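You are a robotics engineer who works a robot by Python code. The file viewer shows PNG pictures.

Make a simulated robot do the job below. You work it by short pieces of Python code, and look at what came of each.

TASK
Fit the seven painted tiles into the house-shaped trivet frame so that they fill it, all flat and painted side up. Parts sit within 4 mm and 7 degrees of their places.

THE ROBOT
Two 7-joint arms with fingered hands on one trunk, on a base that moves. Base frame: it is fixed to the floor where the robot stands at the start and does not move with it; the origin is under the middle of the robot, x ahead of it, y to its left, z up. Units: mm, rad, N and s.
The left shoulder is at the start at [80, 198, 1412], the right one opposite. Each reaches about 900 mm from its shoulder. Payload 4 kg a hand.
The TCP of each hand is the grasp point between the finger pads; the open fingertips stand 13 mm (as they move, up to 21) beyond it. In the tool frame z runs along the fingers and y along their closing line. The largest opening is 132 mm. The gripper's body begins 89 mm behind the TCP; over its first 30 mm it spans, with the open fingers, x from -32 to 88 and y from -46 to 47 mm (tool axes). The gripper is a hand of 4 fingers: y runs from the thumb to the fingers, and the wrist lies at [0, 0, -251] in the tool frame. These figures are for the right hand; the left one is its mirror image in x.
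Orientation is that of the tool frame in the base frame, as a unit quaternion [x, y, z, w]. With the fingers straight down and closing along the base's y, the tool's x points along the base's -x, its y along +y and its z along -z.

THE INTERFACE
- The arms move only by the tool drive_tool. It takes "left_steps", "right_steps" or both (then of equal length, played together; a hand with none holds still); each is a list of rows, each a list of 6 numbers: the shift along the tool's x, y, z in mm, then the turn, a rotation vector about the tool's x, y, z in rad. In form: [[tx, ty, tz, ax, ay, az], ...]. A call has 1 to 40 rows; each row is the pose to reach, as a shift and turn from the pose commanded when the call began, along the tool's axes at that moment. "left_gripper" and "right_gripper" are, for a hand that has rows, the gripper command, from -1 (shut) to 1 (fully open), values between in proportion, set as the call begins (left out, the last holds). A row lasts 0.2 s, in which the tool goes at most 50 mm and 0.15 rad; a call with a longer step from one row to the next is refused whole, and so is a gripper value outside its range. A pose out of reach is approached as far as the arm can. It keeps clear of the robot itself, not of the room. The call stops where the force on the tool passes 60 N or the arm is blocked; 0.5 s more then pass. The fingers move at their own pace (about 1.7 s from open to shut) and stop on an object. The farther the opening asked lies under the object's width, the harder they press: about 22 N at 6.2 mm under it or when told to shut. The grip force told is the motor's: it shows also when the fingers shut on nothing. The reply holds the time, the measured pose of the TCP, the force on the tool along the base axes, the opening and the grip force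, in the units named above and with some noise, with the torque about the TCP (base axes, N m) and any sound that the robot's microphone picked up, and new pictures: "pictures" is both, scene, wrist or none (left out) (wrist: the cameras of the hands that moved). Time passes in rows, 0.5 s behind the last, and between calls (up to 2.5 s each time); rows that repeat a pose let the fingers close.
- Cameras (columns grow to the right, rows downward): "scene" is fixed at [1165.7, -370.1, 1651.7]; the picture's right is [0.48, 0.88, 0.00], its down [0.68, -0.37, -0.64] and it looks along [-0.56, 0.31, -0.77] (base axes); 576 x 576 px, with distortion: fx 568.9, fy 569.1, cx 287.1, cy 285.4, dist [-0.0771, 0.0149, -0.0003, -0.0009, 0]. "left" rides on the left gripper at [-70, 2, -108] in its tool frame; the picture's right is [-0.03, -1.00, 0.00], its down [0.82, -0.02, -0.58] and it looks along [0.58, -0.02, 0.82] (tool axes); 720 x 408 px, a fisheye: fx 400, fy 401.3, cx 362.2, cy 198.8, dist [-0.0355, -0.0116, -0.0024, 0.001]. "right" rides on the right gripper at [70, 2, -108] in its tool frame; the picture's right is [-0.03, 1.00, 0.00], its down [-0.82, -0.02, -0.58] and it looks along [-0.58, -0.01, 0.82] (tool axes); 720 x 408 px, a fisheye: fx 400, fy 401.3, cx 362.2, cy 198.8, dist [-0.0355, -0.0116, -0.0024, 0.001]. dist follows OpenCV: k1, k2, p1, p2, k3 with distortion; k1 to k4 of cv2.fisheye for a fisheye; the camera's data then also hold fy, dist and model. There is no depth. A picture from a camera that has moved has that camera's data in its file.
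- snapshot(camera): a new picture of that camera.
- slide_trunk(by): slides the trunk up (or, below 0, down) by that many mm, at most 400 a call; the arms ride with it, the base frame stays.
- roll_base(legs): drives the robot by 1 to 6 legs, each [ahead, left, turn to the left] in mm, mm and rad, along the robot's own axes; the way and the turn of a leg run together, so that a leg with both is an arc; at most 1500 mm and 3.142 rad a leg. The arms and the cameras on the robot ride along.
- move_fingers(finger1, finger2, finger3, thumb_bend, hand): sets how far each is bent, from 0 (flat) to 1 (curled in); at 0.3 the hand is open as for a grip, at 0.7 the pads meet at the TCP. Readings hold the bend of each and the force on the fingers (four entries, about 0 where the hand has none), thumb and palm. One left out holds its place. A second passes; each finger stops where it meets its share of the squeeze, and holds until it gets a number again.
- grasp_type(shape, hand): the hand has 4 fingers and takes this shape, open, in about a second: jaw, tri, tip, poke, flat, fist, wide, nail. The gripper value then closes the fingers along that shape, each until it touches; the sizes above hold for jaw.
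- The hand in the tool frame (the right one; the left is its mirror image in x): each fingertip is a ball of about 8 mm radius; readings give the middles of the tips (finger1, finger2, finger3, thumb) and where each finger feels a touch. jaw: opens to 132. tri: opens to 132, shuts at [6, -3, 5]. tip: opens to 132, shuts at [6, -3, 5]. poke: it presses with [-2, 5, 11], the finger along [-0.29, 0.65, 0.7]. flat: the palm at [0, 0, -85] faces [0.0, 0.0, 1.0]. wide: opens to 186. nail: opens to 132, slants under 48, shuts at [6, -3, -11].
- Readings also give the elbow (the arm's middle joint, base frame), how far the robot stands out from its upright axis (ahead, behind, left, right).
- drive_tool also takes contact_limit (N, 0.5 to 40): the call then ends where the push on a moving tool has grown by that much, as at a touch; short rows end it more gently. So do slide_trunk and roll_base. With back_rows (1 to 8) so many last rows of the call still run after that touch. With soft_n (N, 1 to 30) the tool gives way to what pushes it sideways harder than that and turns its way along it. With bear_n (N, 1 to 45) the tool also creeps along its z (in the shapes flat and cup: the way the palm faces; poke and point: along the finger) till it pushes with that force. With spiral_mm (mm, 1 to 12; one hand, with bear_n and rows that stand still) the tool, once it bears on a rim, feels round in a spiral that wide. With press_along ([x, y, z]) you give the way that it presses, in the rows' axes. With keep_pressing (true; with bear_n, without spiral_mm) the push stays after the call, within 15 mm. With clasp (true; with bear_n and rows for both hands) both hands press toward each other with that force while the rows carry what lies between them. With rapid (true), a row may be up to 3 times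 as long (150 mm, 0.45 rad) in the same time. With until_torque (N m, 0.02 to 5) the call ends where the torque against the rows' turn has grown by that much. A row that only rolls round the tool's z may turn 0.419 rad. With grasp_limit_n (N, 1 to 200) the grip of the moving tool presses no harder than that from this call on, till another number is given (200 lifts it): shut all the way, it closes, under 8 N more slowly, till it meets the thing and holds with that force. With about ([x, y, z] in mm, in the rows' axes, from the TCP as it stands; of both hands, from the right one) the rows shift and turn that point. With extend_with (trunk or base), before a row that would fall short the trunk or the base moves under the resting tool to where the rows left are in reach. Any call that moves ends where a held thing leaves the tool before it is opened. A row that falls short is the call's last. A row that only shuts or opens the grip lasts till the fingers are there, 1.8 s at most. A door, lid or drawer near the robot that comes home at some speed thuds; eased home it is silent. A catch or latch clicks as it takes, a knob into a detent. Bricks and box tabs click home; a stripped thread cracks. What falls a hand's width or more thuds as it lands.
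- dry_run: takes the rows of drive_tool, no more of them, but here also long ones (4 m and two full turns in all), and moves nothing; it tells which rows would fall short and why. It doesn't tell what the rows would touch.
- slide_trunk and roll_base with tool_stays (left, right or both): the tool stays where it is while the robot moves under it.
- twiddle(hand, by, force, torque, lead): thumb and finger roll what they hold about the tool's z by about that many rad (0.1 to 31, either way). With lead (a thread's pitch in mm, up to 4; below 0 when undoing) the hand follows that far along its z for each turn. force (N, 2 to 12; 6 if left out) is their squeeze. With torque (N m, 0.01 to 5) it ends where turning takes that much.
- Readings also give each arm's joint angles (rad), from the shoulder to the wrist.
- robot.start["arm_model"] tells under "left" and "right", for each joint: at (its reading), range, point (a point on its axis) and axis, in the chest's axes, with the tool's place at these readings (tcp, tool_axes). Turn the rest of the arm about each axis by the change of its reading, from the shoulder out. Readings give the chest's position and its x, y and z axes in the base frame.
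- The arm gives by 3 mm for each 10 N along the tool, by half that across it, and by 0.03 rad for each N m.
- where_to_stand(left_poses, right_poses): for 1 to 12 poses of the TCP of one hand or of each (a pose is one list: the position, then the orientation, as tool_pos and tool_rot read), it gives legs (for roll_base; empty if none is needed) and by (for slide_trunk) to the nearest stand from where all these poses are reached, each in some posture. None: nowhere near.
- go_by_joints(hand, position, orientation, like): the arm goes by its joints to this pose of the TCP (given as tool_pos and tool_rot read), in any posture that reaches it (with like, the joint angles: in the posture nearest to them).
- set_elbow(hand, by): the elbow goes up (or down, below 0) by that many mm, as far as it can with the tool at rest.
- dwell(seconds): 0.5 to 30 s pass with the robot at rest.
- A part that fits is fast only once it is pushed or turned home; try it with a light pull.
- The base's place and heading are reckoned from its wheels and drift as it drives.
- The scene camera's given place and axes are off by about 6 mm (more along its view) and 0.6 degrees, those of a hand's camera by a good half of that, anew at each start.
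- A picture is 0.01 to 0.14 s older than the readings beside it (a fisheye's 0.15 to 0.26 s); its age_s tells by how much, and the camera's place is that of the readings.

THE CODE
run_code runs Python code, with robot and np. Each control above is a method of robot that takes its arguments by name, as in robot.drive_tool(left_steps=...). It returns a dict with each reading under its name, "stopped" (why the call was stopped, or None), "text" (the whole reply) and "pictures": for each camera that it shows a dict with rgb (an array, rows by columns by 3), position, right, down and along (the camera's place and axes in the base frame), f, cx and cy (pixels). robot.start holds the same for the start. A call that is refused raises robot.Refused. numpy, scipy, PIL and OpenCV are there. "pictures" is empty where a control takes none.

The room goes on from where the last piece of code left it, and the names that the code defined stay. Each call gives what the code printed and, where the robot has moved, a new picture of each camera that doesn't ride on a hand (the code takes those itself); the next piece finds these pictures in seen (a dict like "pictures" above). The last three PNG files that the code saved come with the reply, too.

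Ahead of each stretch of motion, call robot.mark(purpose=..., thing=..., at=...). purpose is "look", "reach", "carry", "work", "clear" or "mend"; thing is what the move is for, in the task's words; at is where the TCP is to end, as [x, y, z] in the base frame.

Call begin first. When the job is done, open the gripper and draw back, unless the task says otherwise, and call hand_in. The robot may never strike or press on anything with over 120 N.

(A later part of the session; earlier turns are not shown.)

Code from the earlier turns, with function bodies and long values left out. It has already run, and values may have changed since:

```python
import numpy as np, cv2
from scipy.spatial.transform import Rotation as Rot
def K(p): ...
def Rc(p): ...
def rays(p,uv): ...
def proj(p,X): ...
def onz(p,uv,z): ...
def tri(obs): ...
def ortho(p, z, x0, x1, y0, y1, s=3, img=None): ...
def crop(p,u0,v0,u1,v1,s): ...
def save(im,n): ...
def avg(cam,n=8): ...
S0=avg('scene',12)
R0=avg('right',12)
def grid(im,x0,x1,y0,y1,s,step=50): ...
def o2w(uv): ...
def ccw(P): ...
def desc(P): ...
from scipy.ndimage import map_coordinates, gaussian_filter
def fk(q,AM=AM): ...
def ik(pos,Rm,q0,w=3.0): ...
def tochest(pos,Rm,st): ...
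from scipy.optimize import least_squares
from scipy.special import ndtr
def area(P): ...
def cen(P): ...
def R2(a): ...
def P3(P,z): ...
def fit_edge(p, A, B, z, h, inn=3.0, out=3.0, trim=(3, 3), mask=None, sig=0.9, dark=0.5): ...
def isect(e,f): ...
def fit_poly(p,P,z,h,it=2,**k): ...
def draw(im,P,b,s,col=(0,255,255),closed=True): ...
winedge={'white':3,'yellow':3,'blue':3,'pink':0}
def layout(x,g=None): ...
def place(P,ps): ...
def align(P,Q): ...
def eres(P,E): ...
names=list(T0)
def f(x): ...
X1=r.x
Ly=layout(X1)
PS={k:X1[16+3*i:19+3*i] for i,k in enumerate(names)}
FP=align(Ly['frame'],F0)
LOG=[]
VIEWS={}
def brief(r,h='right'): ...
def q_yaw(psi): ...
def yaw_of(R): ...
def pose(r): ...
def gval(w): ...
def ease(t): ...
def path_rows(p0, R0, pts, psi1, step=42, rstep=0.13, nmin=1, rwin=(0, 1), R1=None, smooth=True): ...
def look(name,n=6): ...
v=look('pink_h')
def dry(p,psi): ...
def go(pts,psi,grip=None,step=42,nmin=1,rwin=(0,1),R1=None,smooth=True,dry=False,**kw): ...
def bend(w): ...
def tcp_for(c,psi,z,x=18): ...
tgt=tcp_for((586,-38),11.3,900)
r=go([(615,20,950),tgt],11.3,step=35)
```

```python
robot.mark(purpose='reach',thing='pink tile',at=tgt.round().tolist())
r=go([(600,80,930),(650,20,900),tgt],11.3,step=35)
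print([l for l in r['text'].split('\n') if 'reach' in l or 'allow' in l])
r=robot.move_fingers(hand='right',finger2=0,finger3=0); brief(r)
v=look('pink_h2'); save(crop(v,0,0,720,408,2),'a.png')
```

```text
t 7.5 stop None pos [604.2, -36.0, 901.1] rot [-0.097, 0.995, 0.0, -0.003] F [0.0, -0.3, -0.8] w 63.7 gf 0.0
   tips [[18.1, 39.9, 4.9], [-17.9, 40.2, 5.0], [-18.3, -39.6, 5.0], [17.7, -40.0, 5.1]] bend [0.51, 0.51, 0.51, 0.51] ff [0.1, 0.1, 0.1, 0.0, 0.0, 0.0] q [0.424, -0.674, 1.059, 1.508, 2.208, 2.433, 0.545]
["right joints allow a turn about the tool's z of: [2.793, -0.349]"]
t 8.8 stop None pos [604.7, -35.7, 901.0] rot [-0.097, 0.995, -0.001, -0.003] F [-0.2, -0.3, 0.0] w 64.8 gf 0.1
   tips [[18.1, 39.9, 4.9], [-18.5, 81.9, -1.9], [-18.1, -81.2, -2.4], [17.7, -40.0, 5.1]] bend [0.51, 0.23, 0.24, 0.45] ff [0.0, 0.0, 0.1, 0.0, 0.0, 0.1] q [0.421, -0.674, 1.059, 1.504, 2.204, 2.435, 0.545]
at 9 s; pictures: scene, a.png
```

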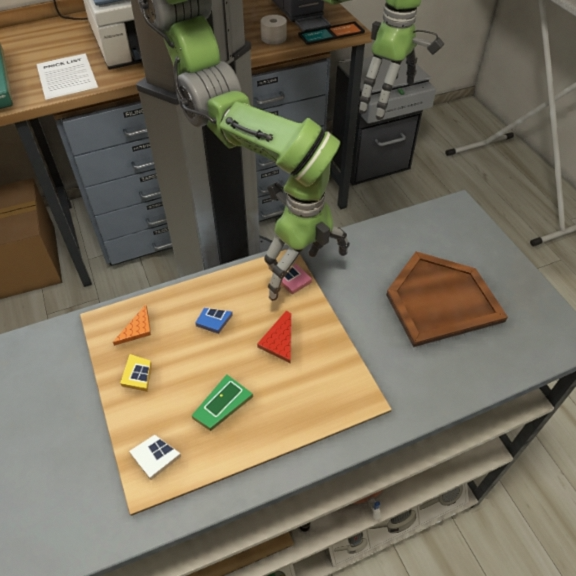

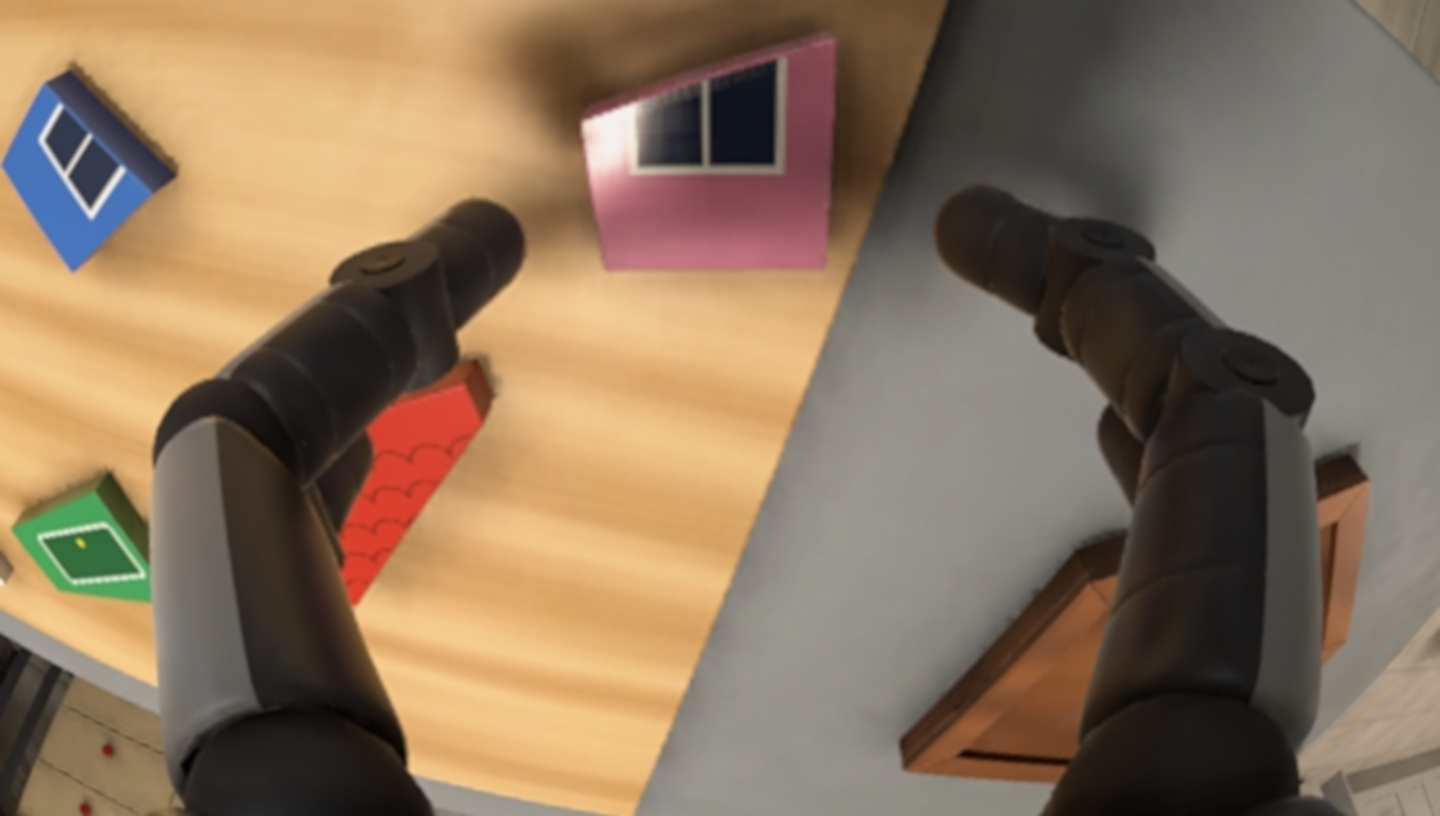

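```python
lib5=r'''
from scipy.ndimage import map_coordinates
def adj(p,d):
    # d: shift (mm) and turn (rad) in the camera's own axes
    q=dict(p); R=Rc(p); q['position']=p['position']+R@d[:3]; M=R@Rot.from_rotvec(d[3:6]).as_matrix()
    q['right'],q['down'],q['along']=M.T; return q
def wmove(p,w):
    q=dict(p); R=Rot.from_euler('z',w[2]).as_matrix(); c=np.array([700,-50,0.])
    q['position']=R@(p['position']-c)+c+[w[0],w[1],0]
    for k in ('right','down','along'): q[k]=R@p[k]
    return q
def finger_mask(p,grow=3):
    im=cv2.GaussianBlur(p['rgb'].astype(np.float32),(0,0),1.0); mx=im.max(2); mn=im.min(2)
    m=((mx<75)&(mx-mn<26)).astype(np.uint8)
    m=cv2.morphologyEx(m,cv2.MORPH_OPEN,np.ones((7,7),np.uint8))
    n,lab=cv2.connectedComponents(m); keep=set(lab[-1,60:260])|set(lab[-1,490:690]); keep.discard(0)
    m=np.isin(lab,list(keep)).astype(np.uint8)
    m=cv2.morphologyEx(m,cv2.MORPH_CLOSE,np.ones((9,9),np.uint8))
    cv2.fillPoly(m,[np.array([(70,408),(72,215),(110,195),(190,330),(215,408)]),np.array([(520,408),(560,250),(600,190),(665,200),(672,408)])],1)
    return cv2.dilate(m,np.ones((2*grow+1,2*grow+1),np.uint8))==0
def scan(p,A,B,z,h,mask=None,rng=2.0,seg=None,sig=0.9,trim=2.5,mincon=18,inner=False,outlim=None):
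    # points on the top edge A->B (top face on its left); returns pixels and their sigmas (px)
    L=np.linalg.norm(B-A); t=(B-A)/L; n=np.array([t[1],-t[0]]); C=p['position']; H,W=p['rgb'].shape[:2]
    w=max(0,((C[:2]-A)@n))*h/(C[2]-z+h); out=[]
    M=(A+B)/2; a=proj(p,P3([M,M+t*.5],z)); ppt=np.linalg.norm(a[1]-a[0])*2
    sg=max(3.,7/ppt) if seg is None else seg
    if L-2*trim<2: return out
    k=max(1,int((L-2*trim)/sg)); sg=(L-2*trim)/k
    for s in trim+sg*(np.arange(k)+.5):
        M=A+t*s
        if (np.r_[M,z]-C)@p['along']<20: continue
        a=proj(p,P3([M,M+t*.5,M+n*.5],z)); tt=(a[1]-a[0])/np.linalg.norm(a[1]-a[0]); ppm=abs((a[2]-a[0])@np.array([tt[1],-tt[0]]))*2
        ww=w
        if w>0:
            sb=s-((C[:2]-M)@t)*h/(C[2]-z+h)
            if w*ppm<7 and not (trim*.6<sb<L-trim*.6): continue
        m=3.0/ppm; far=w*ppm>7
        hi=rng+m+(0 if far else w)
        if outlim is not None: hi=min(hi,outlim)
        d=np.arange(-rng-m,hi,.4/ppm); ss=np.linspace(-sg/2,sg/2,7)*.86
        X=M+d[:,None,None]*n+ss[None,:,None]*t; uv=proj(p,P3(X.reshape(-1,2),z))
        if uv.min()<1 or uv[:,0].max()>W-2 or uv[:,1].max()>H-2: continue
        if mask is not None and not mask[uv[:,1].round().astype(int),uv[:,0].round().astype(int)].all(): continue
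        I=np.stack([map_coordinates(p['rgb'][:,:,c],[uv[:,1],uv[:,0]],order=1) for c in range(3)],1).reshape(len(d),7,3).mean(1)
        es=np.arange(-rng,rng+1e-6,.08/ppm); dd=(d[None]-es[:,None])*ppm/sig
        a_=ndtr(-dd); c_=ndtr(dd-w*ppm/sig); b_=1-a_-c_
        G=np.stack([a_,b_,c_],2); lam=np.array([[-.5,1,0]])*.35; GG=G.transpose(0,2,1)@G+lam.T@lam+1e-6*np.eye(3)
        co=np.linalg.solve(GG,G.transpose(0,2,1)@I); r=((G@co-I)**2).sum((1,2))+((lam@co)**2).sum((1,2))
        i=r.argmin()
        if i==0 or i==len(es)-1: continue
        con=np.linalg.norm(co[i,0]-co[i,1 if w*ppm>1.5 else 2]); rms=np.sqrt(r[i]/len(d))
        if con<mincon or rms>.3*con: continue
        out.append((proj(p,P3(M+n*es[i],z))[0],np.hypot(.15,2.5*rms/con)*(1.5 if .3<w*ppm<2.5 else 1),es[i]))
    return out
'''
open('lib5.py','w').write(lib5); exec(lib5)
def offs(P,g):
    E=[]
    for j in range(len(P)):
        a,b=P[j],P[(j+1)%len(P)]; t=(b-a)/np.linalg.norm(b-a); m=np.array([t[1],-t[0]])*g; E.append(dict(a=a+m,b=b+m))
    return np.array([isect(E[j-1],E[j]) for j in range(len(E))])
# rough hand-picked corners to start from
v=VIEWS['pink_h2'][0]; c_=VIEWS['pink_h'][0]
print(onz(v,np.array([(834,40),(582,124),(605,270),(825,268)])/2-.25,863).round(1))
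print(onz(c_,np.array([(516,70),(362,105),(368,199),(498,215)])/2-.25,863).round(1))
pt,Rt=pose(LOG[-1]); print(proj(v,pt+Rt.apply([[18,40,5],[18,-40,5]]))*2)
save(np.vstack([crop(v,200,0,540,170,5),]),'a.png')
m=finger_mask(v); save(v['rgb']*(0.4+0.6*m[:,:,None])+(~m[:,:,None])*np.array([0,0,90]),'b.png')
```

```text
[[556.1 -24.2 863. ]
 [579.9 -67.4 863. ]
 [610.  -59.7 863. ]
 [602.1 -15.7 863. ]]
[[556.1 -24.  863. ]
 [580.  -69.8 863. ]
 [611.  -61.6 863. ]
 [603.  -17.1 863. ]]
[[973.37416584 248.96930995]
 [473.37704485 260.31726845]]
at 9 s; pictures: a.png, b.png
```

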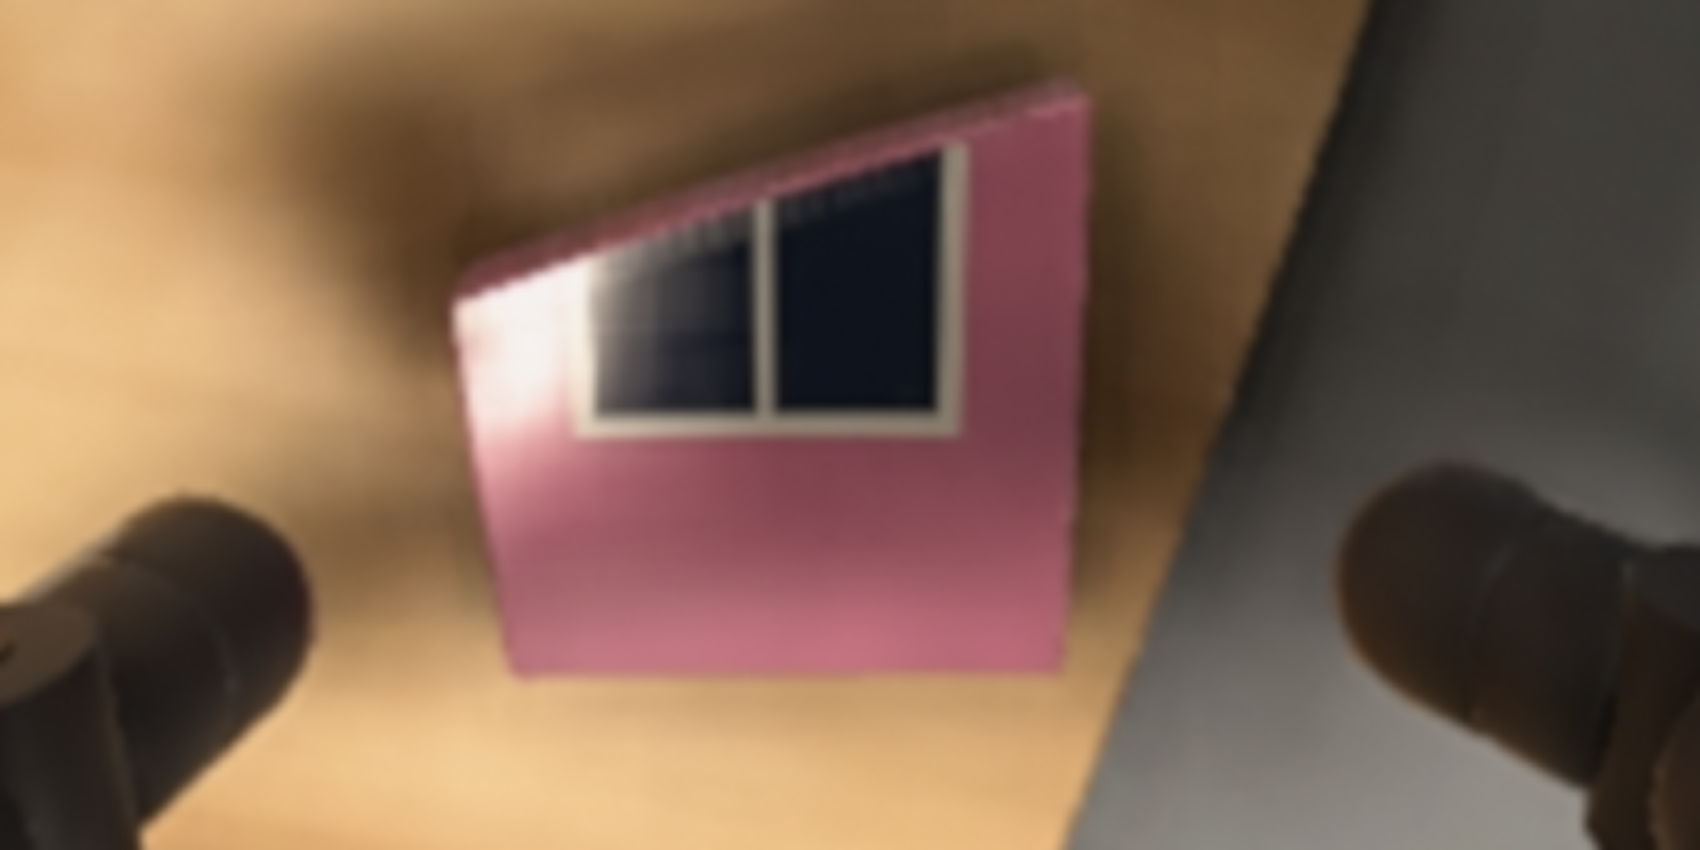

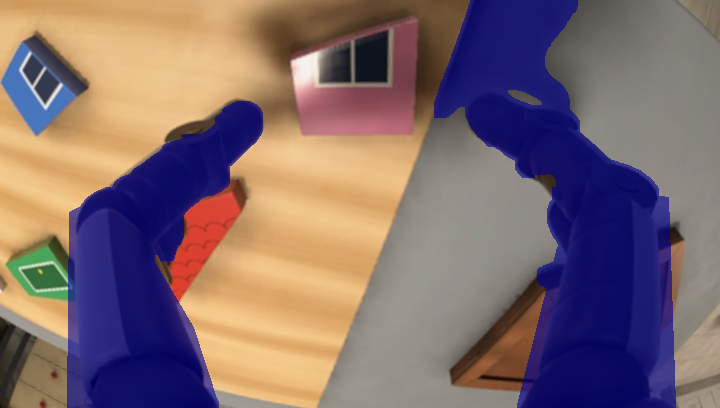

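```python
def ballfit(p,uv0,a0,a1,r0=23):
    # circle fit of a fingertip's silhouette between picture angles a0..a1; returns the ray's pixel and its angular radius
    g=p['rgb'].astype(np.float32); c=np.array(uv0,float)
    for it in range(3):
        pts=[]
        for a in np.radians(np.linspace(a0,a1,25)):
            rr=np.arange(r0-6,r0+6,.2); uv=c+rr[:,None]*[np.cos(a),np.sin(a)]
            I=np.stack([map_coordinates(g[:,:,k],[uv[:,1],uv[:,0]],order=3) for k in range(3)],1)
            gr=gaussian_filter(np.linalg.norm(np.gradient(I,axis=0),axis=1),2); pts.append(uv[gr.argmax()])
        d=rays(p,pts); 
        f=lambda x:(np.arccos(np.clip(d@rays(p,x[:2])[0],-1,1))-x[2])*400
        r=least_squares(f,np.r_[c,r0/400],loss='soft_l1',f_scale=.3,x_scale=[1,1,.0025]); c=r.x[:2]; r0=r.x[2]*400
    return c,r.x[2],np.std(r.fun)
for nm,L_,R_ in [('pink_h2',(241,121),(491,116)),('pink_h',(211,124),(498,114))]:
    p=VIEWS[nm][0]; pt,Rt=pose(VIEWS[nm][1])
    for uv,a,tp in [(L_,(-120,40),3),(R_,(140,290),0)]:
        c,ang,sd=ballfit(p,uv,*a); X=pt+Rt.apply(VIEWS[nm][1]['right_fingertips'][tp]); print(nm,c.round(2),round(ang*np.linalg.norm(X-p['position']),2),round(sd,2),proj(p,X).round(1))
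p=VIEWS['b'][0]; pt,Rt=pose(VIEWS['b'][1])
for uv,a,X in [((152,130),(-150,20),[18,-74,5]),((579,118),(150,320),[18,74,5]),((178,216),(-140,20),[-18,-74,5]),((558,206),(150,310),[-18,74,5])]:
    c,ang,sd=ballfit(p,uv,*a,r0=19); X=pt+Rt.apply(X); print(c.round(2),round(ang*np.linalg.norm(X-p['position']),2),round(sd,2),proj(p,X).round(1))
for nm in VIEWS:
    p=VIEWS[nm][0]; pt,Rt=pose(VIEWS[nm][1]); print(nm,Rt.inv().apply(p['position']-pt).round(2),Rt.inv().apply([p['right'],p['along']]).round(4).tolist())
```

```text
pink_h2 [237.5  123.81] 8.02 0.21 [[236.9 130.9]]
pink_h2 [491.26 116.95] 7.85 0.24 [[486.5 124.3]]
pink_h [209.36 126.  ] 7.99 0.23 [[221.7 129.5]]
pink_h [499.31 116.89] 7.89 0.34 [[485.8 122.2]]
[148.52 132.32] 8.19 0.27 [[147.2 135.5]]
[580.43 121.06] 8.04 0.19 [[572.  125.4]]
[175.3  218.16] 8.28 0.3 [[173.1 216.9]]
[558.77 208.81] 8.27 0.33 [[550.6 209.5]]
a [  69.81    3.22 -107.83] [[-0.0284, 0.9996, -0.0002], [-0.5793, -0.0163, 0.8149]]
b [  69.55    3.37 -108.69] [[-0.0263, 0.9996, 0.0022], [-0.5785, -0.017, 0.8154]]
pink_h [  69.63    3.32 -109.32] [[-0.0247, 0.9996, 0.0039], [-0.5785, -0.0175, 0.8155]]
pink_h2 [  69.62    1.6  -107.58] [[-0.0248, 0.9996, -0.0001], [-0.5769, -0.0143, 0.8167]]
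at 9 s; pictures: none, as the robot has not moved
```

```python
al=np.array([-.5768,-.0148,.8167]); al/=np.linalg.norm(al); ri=np.array([-.0257,.9997,0]); ri-=al*(ri@al); ri/=np.linalg.norm(ri)
RN=np.c_[ri,np.cross(al,ri),al]; PN=np.array([70,2.,-108])
def toolpose(v,r):
    p1,R1=pose(r); R2_=Rot.from_matrix(Rc(v)@RN.T); Rm=Rot.from_quat([R1.as_quat(),R2_.as_quat()]).mean()
    c=(p1+R1.apply(PN)+v['position'])/2; return c-Rm.apply(PN),Rm
def camfrom(v,tp,mount,dv=np.zeros(6)):
    p,R=tp; p=p+dv[:3]; R=(Rot.from_rotvec(dv[3:])*R).as_matrix(); q=dict(v); q['position']=p+R@(PN+mount[:3]); M=R@Rot.from_rotvec(mount[3:]).as_matrix()@RN
    q['right'],q['down'],q['along']=M.T; return q
VIEWS['R0']=(R0,robot.start)
v=look('pink_h3'); print(np.abs(v['rgb']-VIEWS['pink_h2'][0]['rgb']).mean(),v['position'],VIEWS['pink_h2'][0]['position'])
TIPOBS=[]
p=VIEWS['b'][0]
for uv,a,X in [((152,130),(-150,20),[18,-74,5]),((579,118),(150,320),[18,74,5]),((178,216),(-140,20),[-18,-74,5]),((558,206),(150,310),[-18,74,5])]:
    TIPOBS.append((ballfit(p,uv,*a,r0=19)[0],np.array(X,float)))
p=VIEWS['pink_h2'][0]
for uv,a,X in [((238,123),(-120,40),[18,-40,5]),((491,116),(140,290),[18,40,5])]: TIPOBS.append((ballfit(p,uv,*a)[0],np.array(X,float)))
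I0=(np.zeros(3),Rot.identity())
def tipres(m): 
    q=camfrom(R0,I0,m); return np.concatenate([proj(q,X)[0]-uv for uv,X in TIPOBS])
r=least_squares(lambda m:np.r_[tipres(m)/.7,m[:3]/3.5,m[3:]/.006],np.zeros(6)); M0=r.x; print(M0.round(4),tipres(M0).round(1))
ims=[]
for nm in ['a','b','pink_h','pink_h2']:
    v,r_=VIEWS[nm]; q=camfrom(v,toolpose(v,r_),M0)
    uv={'a':[(364,10),(255,103),(343,122),(111,281),(77,173)],'b':[(309,29),(191,141),(286,161),(58,330),(19,214)],'pink_h':[(516,70),(368,199),(498,215),(132,298)],'pink_h2':[(834,40),(605,270),(825,268)]}[nm]
    for z in (860,863,866): print(nm,z,onz(q,np.array(uv)/2-.25,z)[:,:2].round(1).tolist())
```

```text
0.39238137 [ 536.7  -47.3 1009. ] [ 536.7  -47.3 1009. ]
[-3.7145e+00 -1.3761e+00  7.4240e-01 -2.0000e-03  7.5000e-03  3.0000e-03] [-0.   0.4  0.4  0.5 -0.6 -1.3  0.5 -1.4  0.1  0.6 -0.3  0.9]
a 860 [[558.7, -23.3], [613.4, -60.0], [606.0, -15.6], [738.6, -132.1], [685.7, -165.6]]
a 863 [[557.8, -22.2], [611.9, -58.5], [604.6, -14.6], [735.9, -129.9], [683.5, -163.1]]
a 866 [[557.0, -21.1], [610.5, -57.0], [603.3, -13.5], [733.1, -127.6], [681.3, -160.5]]
b 860 [[556.6, -23.1], [613.4, -61.0], [605.3, -16.7], [738.2, -133.1], [684.7, -165.3]]
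b 863 [[555.6, -21.8], [611.6, -59.2], [603.7, -15.5], [735.0, -130.4], [682.1, -162.2]]
b 866 [[554.5, -20.4], [609.9, -57.4], [602.0, -14.2], [731.7, -127.7], [679.5, -159.2]]
pink_h 860 [[558.2, -24.8], [612.8, -62.6], [605.1, -18.0], [684.2, -167.6]]
pink_h 863 [[557.3, -24.3], [611.3, -61.5], [603.6, -17.6], [681.7, -165.2]]
pink_h 866 [[556.5, -23.8], [609.7, -60.5], [602.2, -17.1], [679.3, -162.8]]
pink_h2 860 [[559.0, -24.3], [613.4, -60.5], [605.6, -16.0]]
pink_h2 863 [[558.6, -24.7], [612.0, -60.3], [604.3, -16.6]]
pink_h2 866 [[558.2, -25.2], [610.5, -60.0], [603.0, -17.2]]
at 9 s; pictures: none, as the robot has not moved
```

```python
class St: pass
G=St(); G.lay=X1[:16].copy(); G.ps={k:PS[k].copy() for k in names}; G.ps['frame']=FP.copy(); G.gi=0.; G.go=15.5; G.zt=863.; G.zf=860.; G.m=M0.copy(); G.sc=np.zeros(6); G.od=np.zeros(3)
G.ht=10.; G.hi=4.; G.ho=11.
VN=['R0','a','b','pink_h','pink_h2']; G.dv={n:np.zeros(6) for n in VN}
TP={n:toolpose(*VIEWS[n]) for n in VN}; MASK={n:finger_mask(VIEWS[n][0]) for n in VN}
def cam(n,G=G):
    if n=='S0': return adj(S0,G.sc)
    q=camfrom(VIEWS[n][0],TP[n],G.m,G.dv[n]); return wmove(q,G.od) if n=='R0' else q
def shapes(G):
    L=layout(G.lay); S={k:L[k] for k in names}; S['fin']=offs(L['frame'],G.gi)[::-1]; S['fout']=offs(L['frame'],G.go); return S
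def objs(G):
    S=shapes(G); O={k:(place(S[k],G.ps[k]),G.zt,G.ht) for k in names}
    O['fin']=(place(S['fin'],G.ps['frame']),G.zf,G.hi); O['fout']=(place(S['fout'],G.ps['frame']),G.zf,G.ho); return O
SKIP={}   # view -> tiles that are not on the board any more
def measure(n,rng):
    p=cam(n); O=objs(G); ob=[]
    for k,(P,z,h) in O.items():
        if k in SKIP.get(n,()): continue
        for j in range(len(P)):
            for uv,sd,e in scan(p,P[j],P[(j+1)%len(P)],z,h,mask=MASK.get(n),rng=rng,sig=.7 if n=='S0' else 1.0,mincon=14): ob.append((k,j,uv,sd))
    return ob
def prep(n,ob):
    p=cam(n); uv=np.array([o[2] for o in ob]); dc=rays(p,uv)@Rc(p); O=objs(G); w=[]
    for k,j,u,sd in ob:
        P,z,h=O[k]; t=P[(j+1)%len(P)]-P[j]; t/=np.linalg.norm(t); M=onz(p,u,z)[0,:2]; a=proj(p,P3([M,M+t*.5,M+np.array([t[1],-t[0]])*.5],z)); tt=(a[1]-a[0])/np.linalg.norm(a[1]-a[0])
        w.append(abs((a[2]-a[0])@np.array([tt[1],-tt[0]]))*2/sd)
    return dc,np.array(w),[(o[0],o[1]) for o in ob]
def pack(G): return np.r_[G.lay,np.concatenate([G.ps[k] for k in names+['frame']]),G.gi,G.go,G.zt,G.zf,G.m,G.sc,G.od,np.concatenate([G.dv[n] for n in VN])]
def unpack(x,G):
    G.lay=x[:16]; G.ps={k:x[16+3*i:19+3*i] for i,k in enumerate(names+['frame'])}; G.gi,G.go,G.zt,G.zf=x[40:44]; G.m=x[44:50]; G.sc=x[50:56]; G.od=x[56:59]
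    G.dv={n:x[59+6*i:65+6*i] for i,n in enumerate(VN)}
def solve(OB,laysd=1.,fs=1.5):
    D={n:prep(n,ob) for n,ob in OB.items() if len(ob)}; O=objs(G); keys=[(k,j) for k in O for j in range(len(O[k][0]))]; ix={k:i for i,k in enumerate(keys)}
    IX={n:np.array([ix[k] for k in D[n][2]]) for n in D}
    def f(x,sep=False):
        unpack(x,G); O=objs(G); A=np.concatenate([O[k][0] for k in O]); B=np.concatenate([np.roll(O[k][0],-1,0) for k in O]); Z=np.concatenate([[O[k][1]]*len(O[k][0]) for k in O])
        t=(B-A)/np.linalg.norm(B-A,axis=1)[:,None]; N=np.c_[t[:,1],-t[:,0]]; R={}
        for n in D:
            p=cam(n); d=D[n][0]@Rc(p).T; i=IX[n]; X=p['position'][:2]+d[:,:2]*((Z[i]-p['position'][2])/d[:,2])[:,None]
            R[n]=((X-A[i])*N[i]).sum(1)*(1 if sep else D[n][1])
        if sep: return R
        r=np.concatenate(list(R.values())); r=np.sign(r)*fs*np.sqrt(np.log1p((r/fs)**2))
        pr=[tipres(G.m)/.5,G.m[:3]/3.5,G.m[3:]/.006,G.sc[:3]/8,G.sc[3:]/.012,G.od/[6,6,.01],(G.lay-X1[:16])/laysd]+[G.dv[n]/[.35,.35,.35,.0015,.0015,.0015] for n in VN]
        return np.r_[r*.6,np.concatenate(pr)]
    r=least_squares(f,pack(G),x_scale='jac',max_nfev=25); R=f(r.x,True); G.cov=np.linalg.pinv(r.jac.T@r.jac)
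    print({n:(len(v),round(float(np.median(np.abs(v))),2)) for n,v in R.items()})
def report():
    sd=np.sqrt(np.diag(G.cov))
    print('lay',G.lay.round(2)); print('gi,go,zt,zf',np.round([G.gi,G.go,G.zt,G.zf],2),sd[40:44].round(2)); print('m',G.m.round(4),sd[44:50].round(4)); print('sc',G.sc.round(4),'od',G.od.round(4))
    print('frame',G.ps['frame'].round(4),{n:G.dv[n].round(3).tolist() for n in VN[-3:]})
def overlay(n,OB=None,s=2):
    p=cam(n); im=crop(p,0,0,p['rgb'].shape[1],p['rgb'].shape[0],s)
    for k,(P,z,h) in objs(G).items():
        if k in SKIP.get(n,()): continue
        Q=np.concatenate([np.linspace(P[j],P[(j+1)%len(P)],8) for j in range(len(P))]); 
        if ((P3(Q,z)-p['position'])@p['along']).min()<10: continue
        uv=(proj(p,P3(Q,z))+.5)*s-.5; cv2.polylines(im,[np.round(uv*16).astype(np.int32)],True,(0,255,255),1,cv2.LINE_AA,4)
    if OB:
        for k,j,u,sd in OB[n]: cv2.circle(im,tuple(np.round((u+.5)*s-.5).astype(int).tolist()),2,(255,0,255),-1)
    return im
# start: pink from the close view, scene camera shifted to match
v=cam('pink_h2'); G.ps['pink']=align(Ly['pink'],onz(v,np.array([(834,40),(582,124),(605,270),(825,268)])/2-.25,863)[:,:2])
G.ps['frame']=FP+[-2,0,0]; G.od=np.array([0,4,0.]); 
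for k in names:
    if k!='pink': G.ps[k]=G.ps[k]+[0,-1.5,0]
for rng in (4.5,3.5,2.5,1.8):
    OB={n:measure(n,rng) for n in ['S0']+VN}; solve(OB,fs=3 if rng>3 else 1.5)
report()
save(np.vstack([overlay('pink_h2',OB),overlay('b',OB)]),'a.png'); save(overlay('S0',OB,3)[650:1500,250:1600],'b.png')
```

```text
{'S0': (155, 0.31), 'R0': (73, 0.26), 'a': (153, 0.26), 'b': (163, 0.15), 'pink_h': (132, 0.14), 'pink_h2': (126, 0.14)}
{'S0': (163, 0.25), 'R0': (74, 0.21), 'a': (167, 0.24), 'b': (172, 0.14), 'pink_h': (183, 0.13), 'pink_h2': (143, 0.13)}
{'S0': (161, 0.2), 'R0': (72, 0.21), 'a': (167, 0.22), 'b': (172, 0.12), 'pink_h': (183, 0.13), 'pink_h2': (146, 0.11)}
{'S0': (160, 0.22), 'R0': (72, 0.18), 'a': (166, 0.19), 'b': (172, 0.12), 'pink_h': (184, 0.11), 'pink_h2': (147, 0.12)}
lay [ 74.8   94.64  59.78  81.44  94.43 -30.5  -17.49  27.97  20.17  35.9
  47.74  31.71  50.22  11.8    0.9    0.61]
gi,go,zt,zf [8.4000e-01 1.6150e+01 8.5930e+02 8.5776e+02] [0.35 0.36 0.58 0.58]
m [-3.2798e+00 -1.7526e+00  9.9160e-01 -4.4000e-03  3.6000e-03  2.2000e-03] [0.1426 0.1924 0.1636 0.001  0.0009 0.0011]
sc [-2.6403e+00 -4.1241e+00 -9.3894e+00 -1.1400e-02 -7.0000e-04 -1.0200e-02] od [-1.6743  2.7267  0.0048]
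frame [810.4503 161.0916   1.3716] {'b': [0.173, -0.149, -0.042, 0.0, -0.001, -0.0], 'pink_h': [0.315, 1.033, -0.359, 0.001, -0.001, 0.001], 'pink_h2': [-0.16, -0.193, 0.171, 0.0, -0.0, 0.0]}
at 9 s; pictures: a.png, b.png
```

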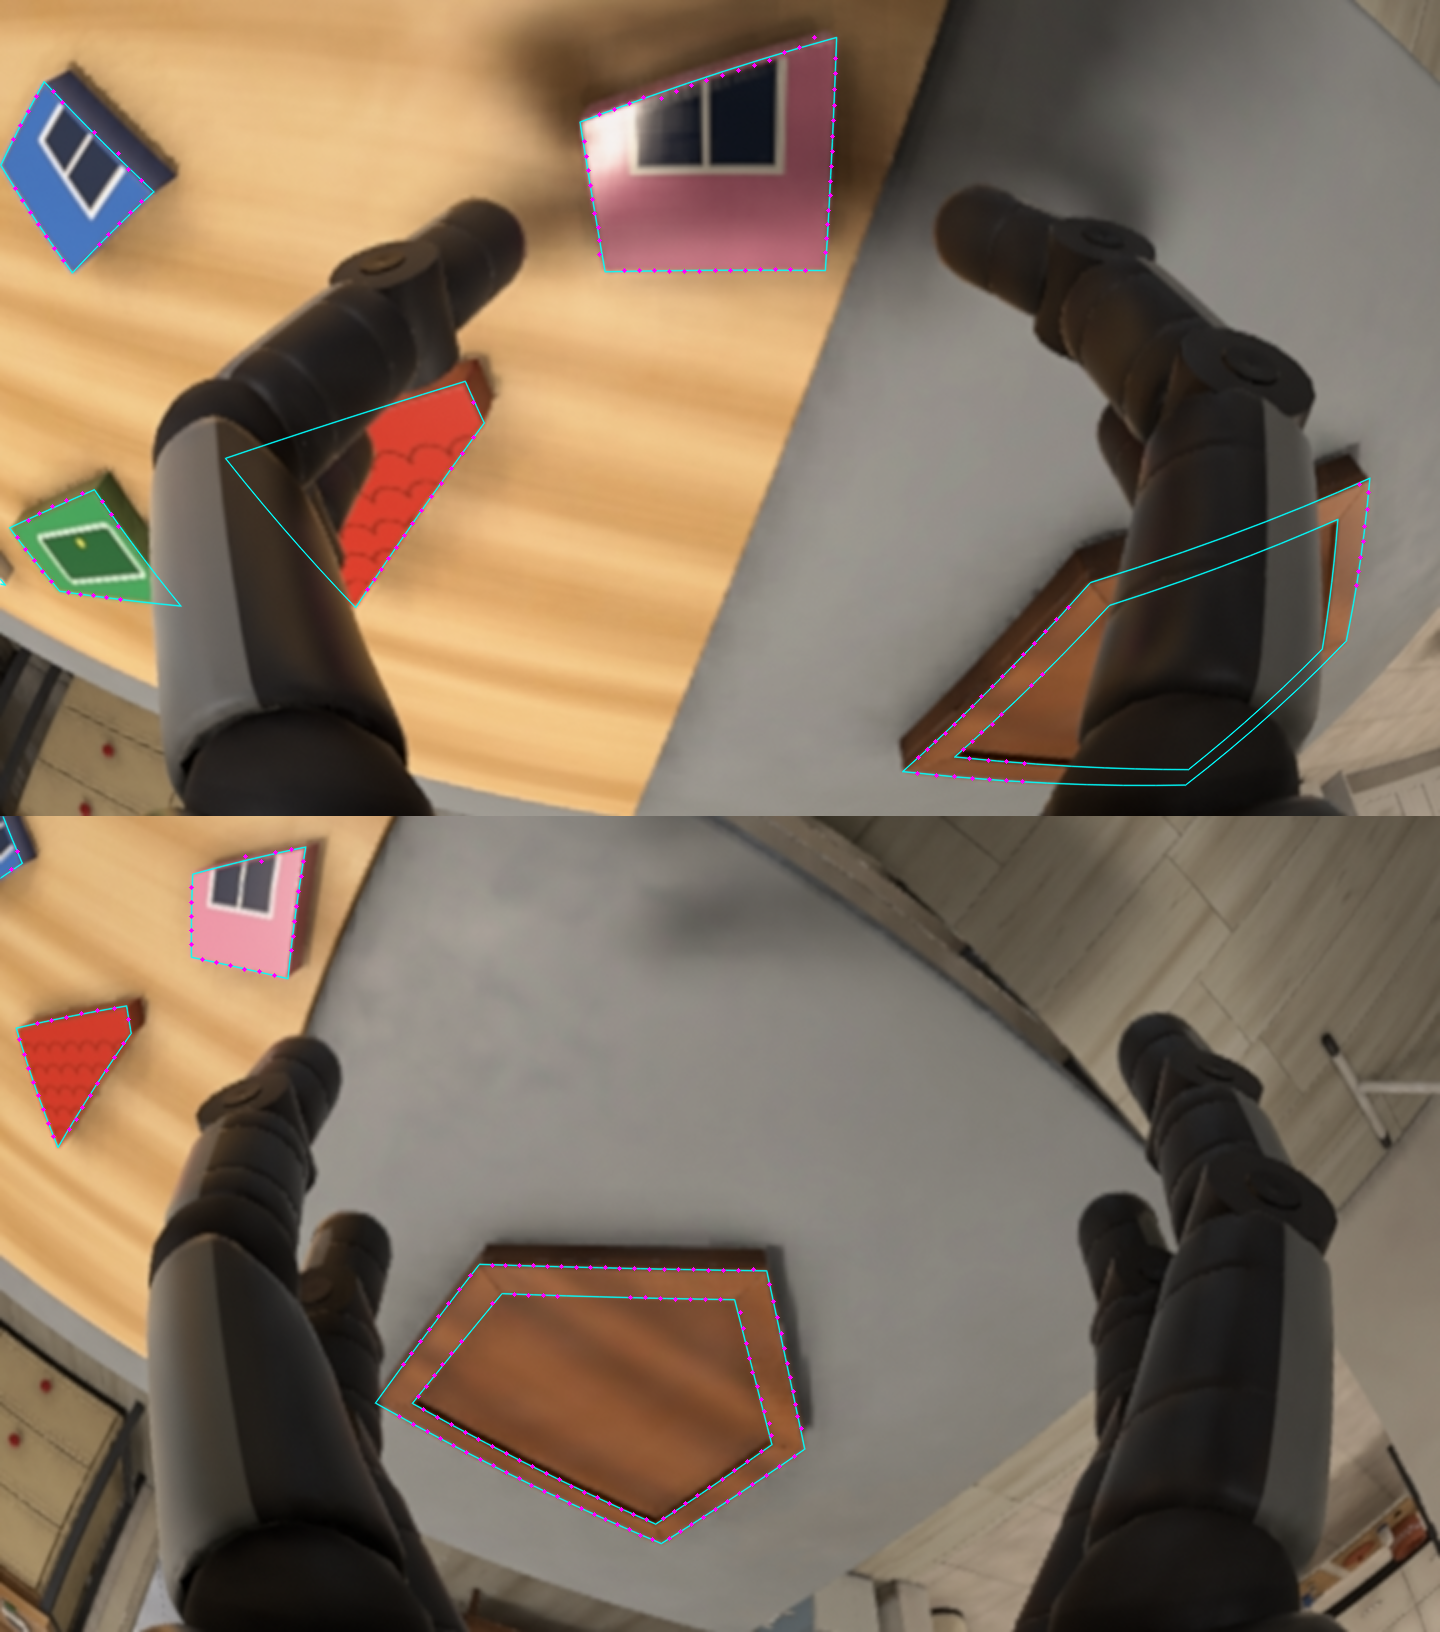

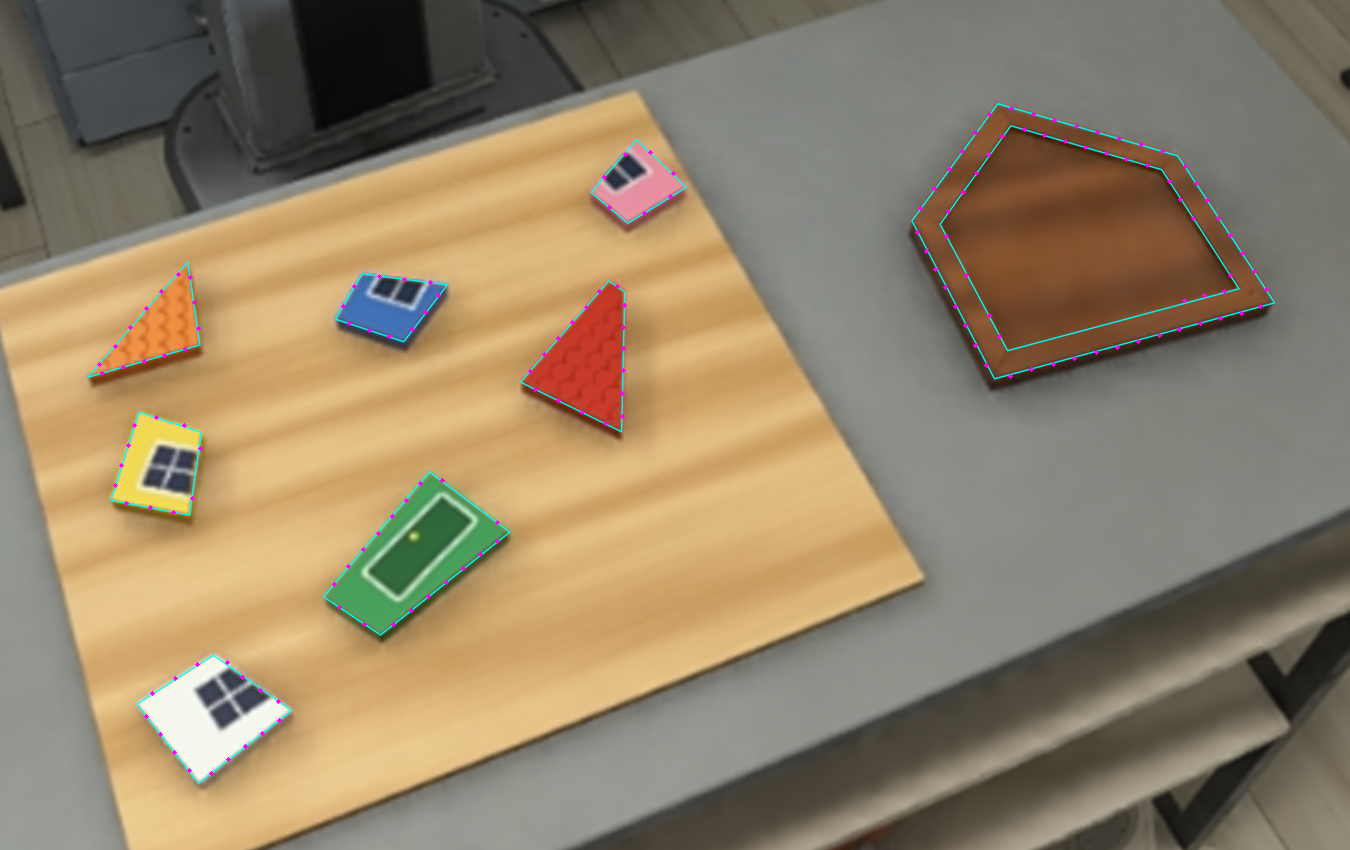

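```python
def sideh(n,k,j,hmax=18):
    p=cam(n); P,z,h=objs(G)[k]; A,B=P[j],P[(j+1)%len(P)]; t=(B-A)/np.linalg.norm(B-A); nn=np.array([t[1],-t[0]])
    if (p['position'][:2]-A)@nn<=0: return None
    hs=np.arange(-4,hmax,.1); S=A+(B-A)*np.linspace(.25,.75,30)[:,None]
    X=np.array([np.c_[S,np.full(len(S),z-a)] for a in hs]); uv=proj(p,X.reshape(-1,3))
    H,W=p['rgb'].shape[:2]
    if uv.min()<1 or uv[:,0].max()>W-2 or uv[:,1].max()>H-2: return None
    if n in MASK and not MASK[n][uv[:,1].astype(int),uv[:,0].astype(int)].all(): return None
    U=uv.reshape(len(hs),-1,2); tt=U[0,-1]-U[0,0]; tt/=np.linalg.norm(tt); ppm=abs((U[-1,15]-U[0,15])@[tt[1],-tt[0]])/(hs[-1]-hs[0])
    I=np.stack([map_coordinates(p['rgb'][:,:,c],[uv[:,1],uv[:,0]],order=1) for c in range(3)],1).reshape(len(hs),-1,3).mean(1)
    sg=.7 if n=='S0' else 1.
    def f(x):
        a=ndtr(-(hs-x[0])*ppm/sg); c=ndtr((hs-x[1])*ppm/sg); Gm=np.c_[a,1-a-c,c,c*(hs-x[1])]; return (Gm@np.linalg.lstsq(Gm,I,rcond=None)[0]-I).ravel()
    r=least_squares(f,[0,h]); return round(ppm,2),r.x.round(1).tolist(),round(np.std(r.fun),1)
for n in ['S0']+VN:
    for k in ['pink','blue','red','green','fin','fout']:
        o=[(j,sideh(n,k,j,10 if k=='fin' else 18)) for j in range(len(objs(G)[k][0]))]; o=[(j,float(a[0]),a[1]) for j,a in o if a and a[0]>.4]
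        if o: print(n,k,o)
```

```text
R0 pink [(0, 0.66, [2.2, 10.6])]
R0 blue [(0, 0.46, [0.9, 10.2]), (3, 0.63, [1.4, 10.4])]
R0 red [(1, 0.62, [0.0, 10.2])]
R0 green [(0, 0.54, [-0.0, 10.0]), (3, 0.47, [-0.4, 9.9])]
a pink [(3, 0.44, [0.6, 8.4])]
a red [(0, 0.6, [0.4, 11.0])]
a fin [(2, 0.52, [-0.2, 4.2]), (3, 0.63, [-0.3, 3.9])]
a fout [(3, 0.61, [-0.6, 10.1])]
b pink [(3, 0.58, [-0.1, 10.6])]
b red [(0, 0.72, [0.2, 8.4])]
b fin [(2, 0.62, [-0.1, 4.1]), (3, 0.73, [-0.1, 4.0])]
b fout [(3, 0.77, [0.1, 11.1])]
pink_h blue [(3, 0.84, [2.2, 8.7])]
pink_h red [(1, 0.45, [-0.4, 8.9])]
pink_h green [(3, 0.72, [-0.1, 10.9])]
pink_h fin [(2, 0.7, [0.1, 3.9]), (3, 0.74, [-0.1, 4.1])]
pink_h fout [(4, 0.5, [-0.1, 10.6])]
pink_h2 pink [(0, 0.44, [3.5, 10.1])]
pink_h2 blue [(3, 1.25, [2.1, 10.1])]
pink_h2 red [(0, 0.94, [-0.5, 8.7])]
pink_h2 green [(0, 0.52, [-0.9, 6.7])]
pink_h2 fout [(4, 0.98, [0.1, 12.2])]
at 9 s; pictures: none, as the robot has not moved
```

```python
def tohouse(X,ps): return (np.atleast_2d(X)[:,:2]-ps[:2])@R2(ps[2])
p=cam('pink_h2')
print(tohouse(onz(p,np.array([(630,173),(785,173)])/2-.25,G.zt),G.ps['pink']).round(1),tohouse(onz(p,np.array([(38,140),(92,219)])/2-.25,G.zt),G.ps['blue']).round(1))
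def houseview(p,ps,z,u0,u1,v0,v1,s):
    U,V=np.meshgrid(u0+(np.arange(int((u1-u0)*s))+.5)/s,v1-(np.arange(int((v1-v0)*s))+.5)/s)
    X=place(np.c_[U.ravel(),V.ravel()],ps); uv=proj(p,P3(X,z)).astype(np.float32)
    return cv2.remap(p['rgb'].astype(np.float32),uv[:,0].reshape(U.shape),uv[:,1].reshape(U.shape),cv2.INTER_CUBIC).clip(0,255).astype(np.uint8)
def hdraw(im,P,b,s,col=(0,255,255)):
    q=np.c_[(P[:,0]-b[0])*s-.5,(b[3]-P[:,1])*s-.5]; cv2.polylines(im,[np.round(q*16).astype(np.int32)],True,col,1,cv2.LINE_AA,4); return im
S=shapes(G)
b=(20,80,-5,55); i1=hdraw(houseview(p,G.ps['pink'],G.zt,*b,14),S['pink'],b,14)
b=(-80,-20,-5,55); i2=hdraw(houseview(p,G.ps['blue'],G.zt,*b,14),S['blue'],b,14)
save(np.hstack([i2,i1]),'a.png')
```

```text
[[35.  22. ]
 [65.3 21.7]] [[-65.1  21.1]
 [-34.8  21.5]]
at 9 s; pictures: a.png
```

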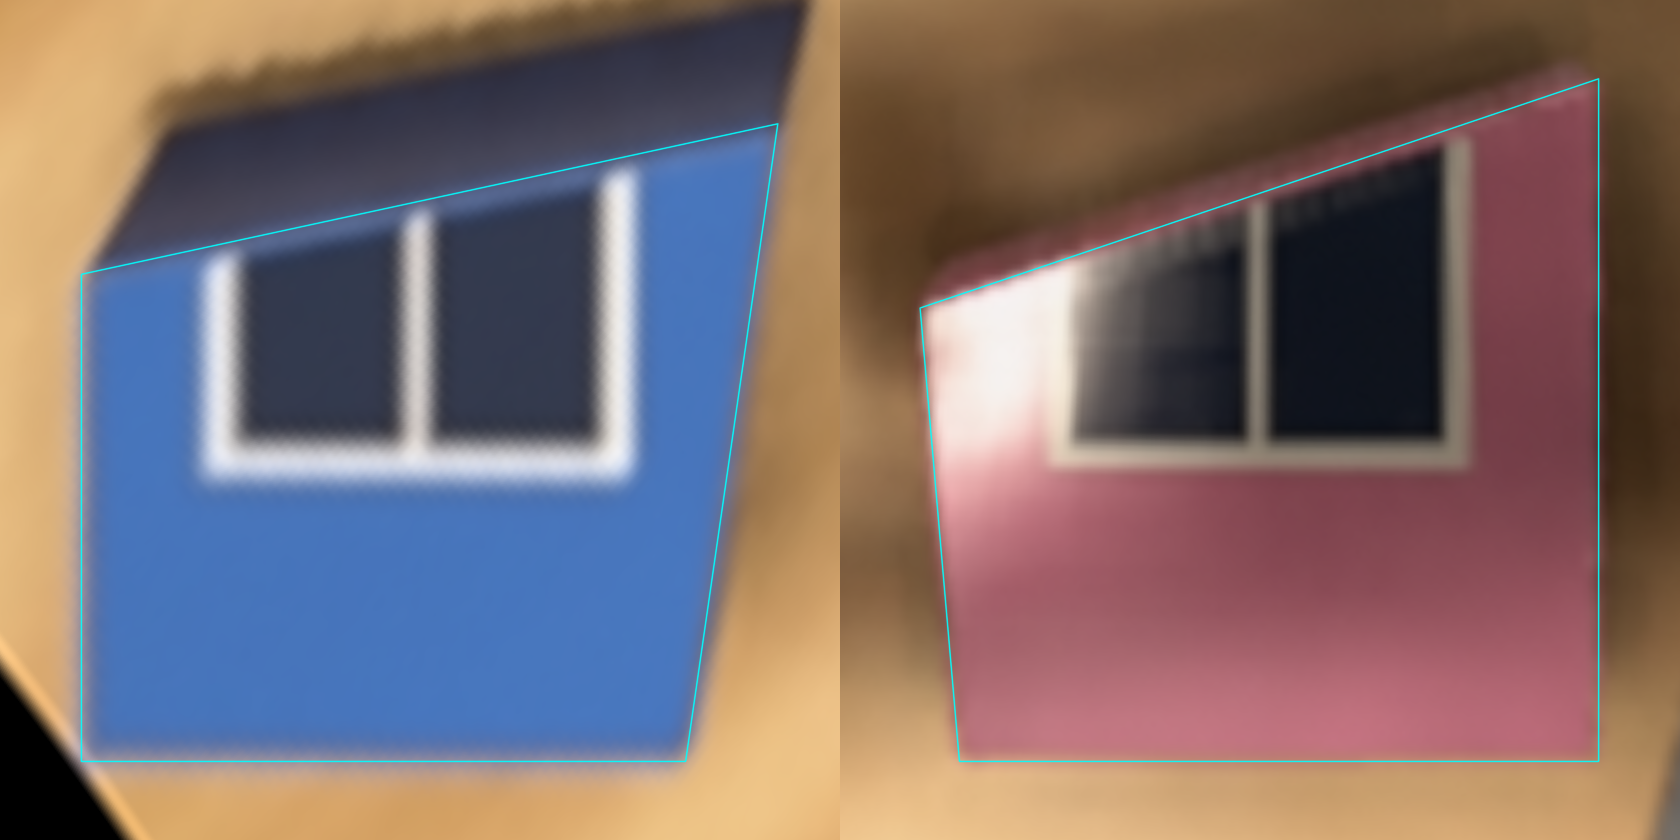

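```python
def inwin(k,j,X,ps):
    return winedge.get(k)==j and 32.5<abs(tohouse(X,ps)[0,0])<67.5
def measure(n,rng):
    p=cam(n); O=objs(G); ob=[]
    for k,(P,z,h) in O.items():
        if k in SKIP.get(n,()): continue
        for j in range(len(P)):
            for uv,sd,e in scan(p,P[j],P[(j+1)%len(P)],z,h,mask=MASK.get(n),rng=rng,sig=.7 if n=='S0' else 1.0,mincon=14):
                if k in winedge and inwin(k,j,onz(p,uv,z),G.ps[k]): continue
                ob.append((k,j,uv,sd))
    return ob
G.ho=11.5
OB={n:measure(n,1.8) for n in ['S0']+VN}; solve(OB); report()
GE=dict(pink=(3,1),blue=(2,0),white=(0,2),yellow=(0,2),green=(0,2),red=(3,1),orange=(0,1))
def gripgeo(k,shift=0):
    P=shapes(G)[k]; c=cen(P); ns=[]
    for j in GE[k]:
        t=P[(j+1)%len(P)]-P[j]; t/=np.linalg.norm(t); ns.append(np.array([t[1],-t[0]]))
    d=ns[0]-ns[1]; d/=np.linalg.norm(d); c=c+shift*np.array([-d[1],d[0]]); Bc=[]
    for j,n in zip(GE[k],ns): Bc.append(c+d*((P[j]-c)@n)/(d@n)+8*n)
    return (Bc[0]+Bc[1])/2,np.arctan2(d[1],d[0]),np.linalg.norm(Bc[0]-Bc[1])-16
def grippose(k,ps,shift=0):
    c,a,w=gripgeo(k,shift); return place(c[None],ps)[0],(np.degrees(a+ps[2])-90+110)%360-110,w
for k in names: print(k,[np.round(a,1) for a in grippose(k,G.ps[k])],[np.round(a,1) for a in grippose(k,G.ps['frame'])])
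c,psi,w=grippose('pink',G.ps['pink']); tgt=tcp_for(c,psi,G.zt+5)
robot.mark(purpose='reach',thing='pink tile',at=tgt.round().tolist())
r=go([tgt+[0,0,15],tgt],psi,step=14,grasp_limit_n=10)
v=look('pink_d'); print(tgt); save(crop(v,0,0,720,408,2),'a.png')
```

```text
{'S0': (148, 0.2), 'R0': (69, 0.2), 'a': (165, 0.19), 'b': (168, 0.12), 'pink_h': (174, 0.11), 'pink_h2': (131, 0.1)}
lay [ 74.78  94.64  59.73  81.4   94.52 -30.5  -17.52  28.01  20.11  35.74
  47.69  31.58  50.24  11.8    0.87   0.59]
gi,go,zt,zf [  0.89  16.21 859.34 857.6 ] [0.36 0.37 0.58 0.58]
m [-3.2870e+00 -1.7338e+00  9.8780e-01 -4.3000e-03  3.7000e-03  2.3000e-03] [0.1433 0.1948 0.1638 0.001  0.0009 0.0011]
sc [-2.9285e+00 -4.5546e+00 -9.5361e+00 -1.1900e-02 -3.0000e-04 -9.9000e-03] od [-1.832   2.7047  0.0047]
frame [810.5713 161.142    1.3717] {'b': [0.172, -0.151, -0.055, 0.0, -0.001, -0.0], 'pink_h': [0.25, 1.011, -0.358, 0.001, -0.001, 0.001], 'pink_h2': [-0.104, -0.18, 0.166, -0.0, -0.0, 0.0]}
red [array([ 686.9, -126.3]), np.float64(-46.4), np.float64(42.8)] [array([700.9, 156. ]), np.float64(100.4), np.float64(42.8)]
green [array([ 755., -264.]), np.float64(111.2), np.float64(47.7)] [array([769.5, 169.4]), np.float64(-13.0), np.float64(47.7)]
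white [array([ 787.1, -388.2]), np.float64(101.7), np.float64(51.4)] [array([754.7, 221.9]), np.float64(-8.9), np.float64(51.4)]
yellow [array([ 641.8, -363.6]), np.float64(46.5), np.float64(52.0)] [array([740. , 126.1]), np.float64(-15.5), np.float64(52.0)]
orange [array([ 558.5, -336.4]), np.float64(102.8), np.float64(35.7)] [array([704.5, 207.7]), np.float64(19.4), np.float64(35.7)]
blue [array([ 601.3, -212.3]), np.float64(-53.2), np.float64(46.0)] [array([780.2, 115. ]), np.float64(-15.5), np.float64(46.0)]
pink [array([590.4, -42.6]), np.float64(12.2), np.float64(47.4)] [array([800. , 214.8]), np.float64(-8.9), np.float64(47.4)]
t 10.8 stop None pos [606.4, -40.0, 863.6] rot [-0.107, 0.994, -0.001, 0.002] F [-0.1, -0.7, -0.3] w 65.1 gf 0.0
   tips [[18.1, 39.9, 4.9], [-17.8, 97.5, -10.3], [-18.7, -97.3, -9.7], [17.7, -40.0, 5.1]] bend [0.51, 0.06, 0.07, 0.41] ff [0.0, 0.0, 0.0, 0.0, 0.0, 0.0] q [0.433, -0.614, 0.918, 1.51, 2.313, 2.279, 0.623]
[607.97603493 -38.76342044 864.33655211]
at 11 s; pictures: scene, a.png
```

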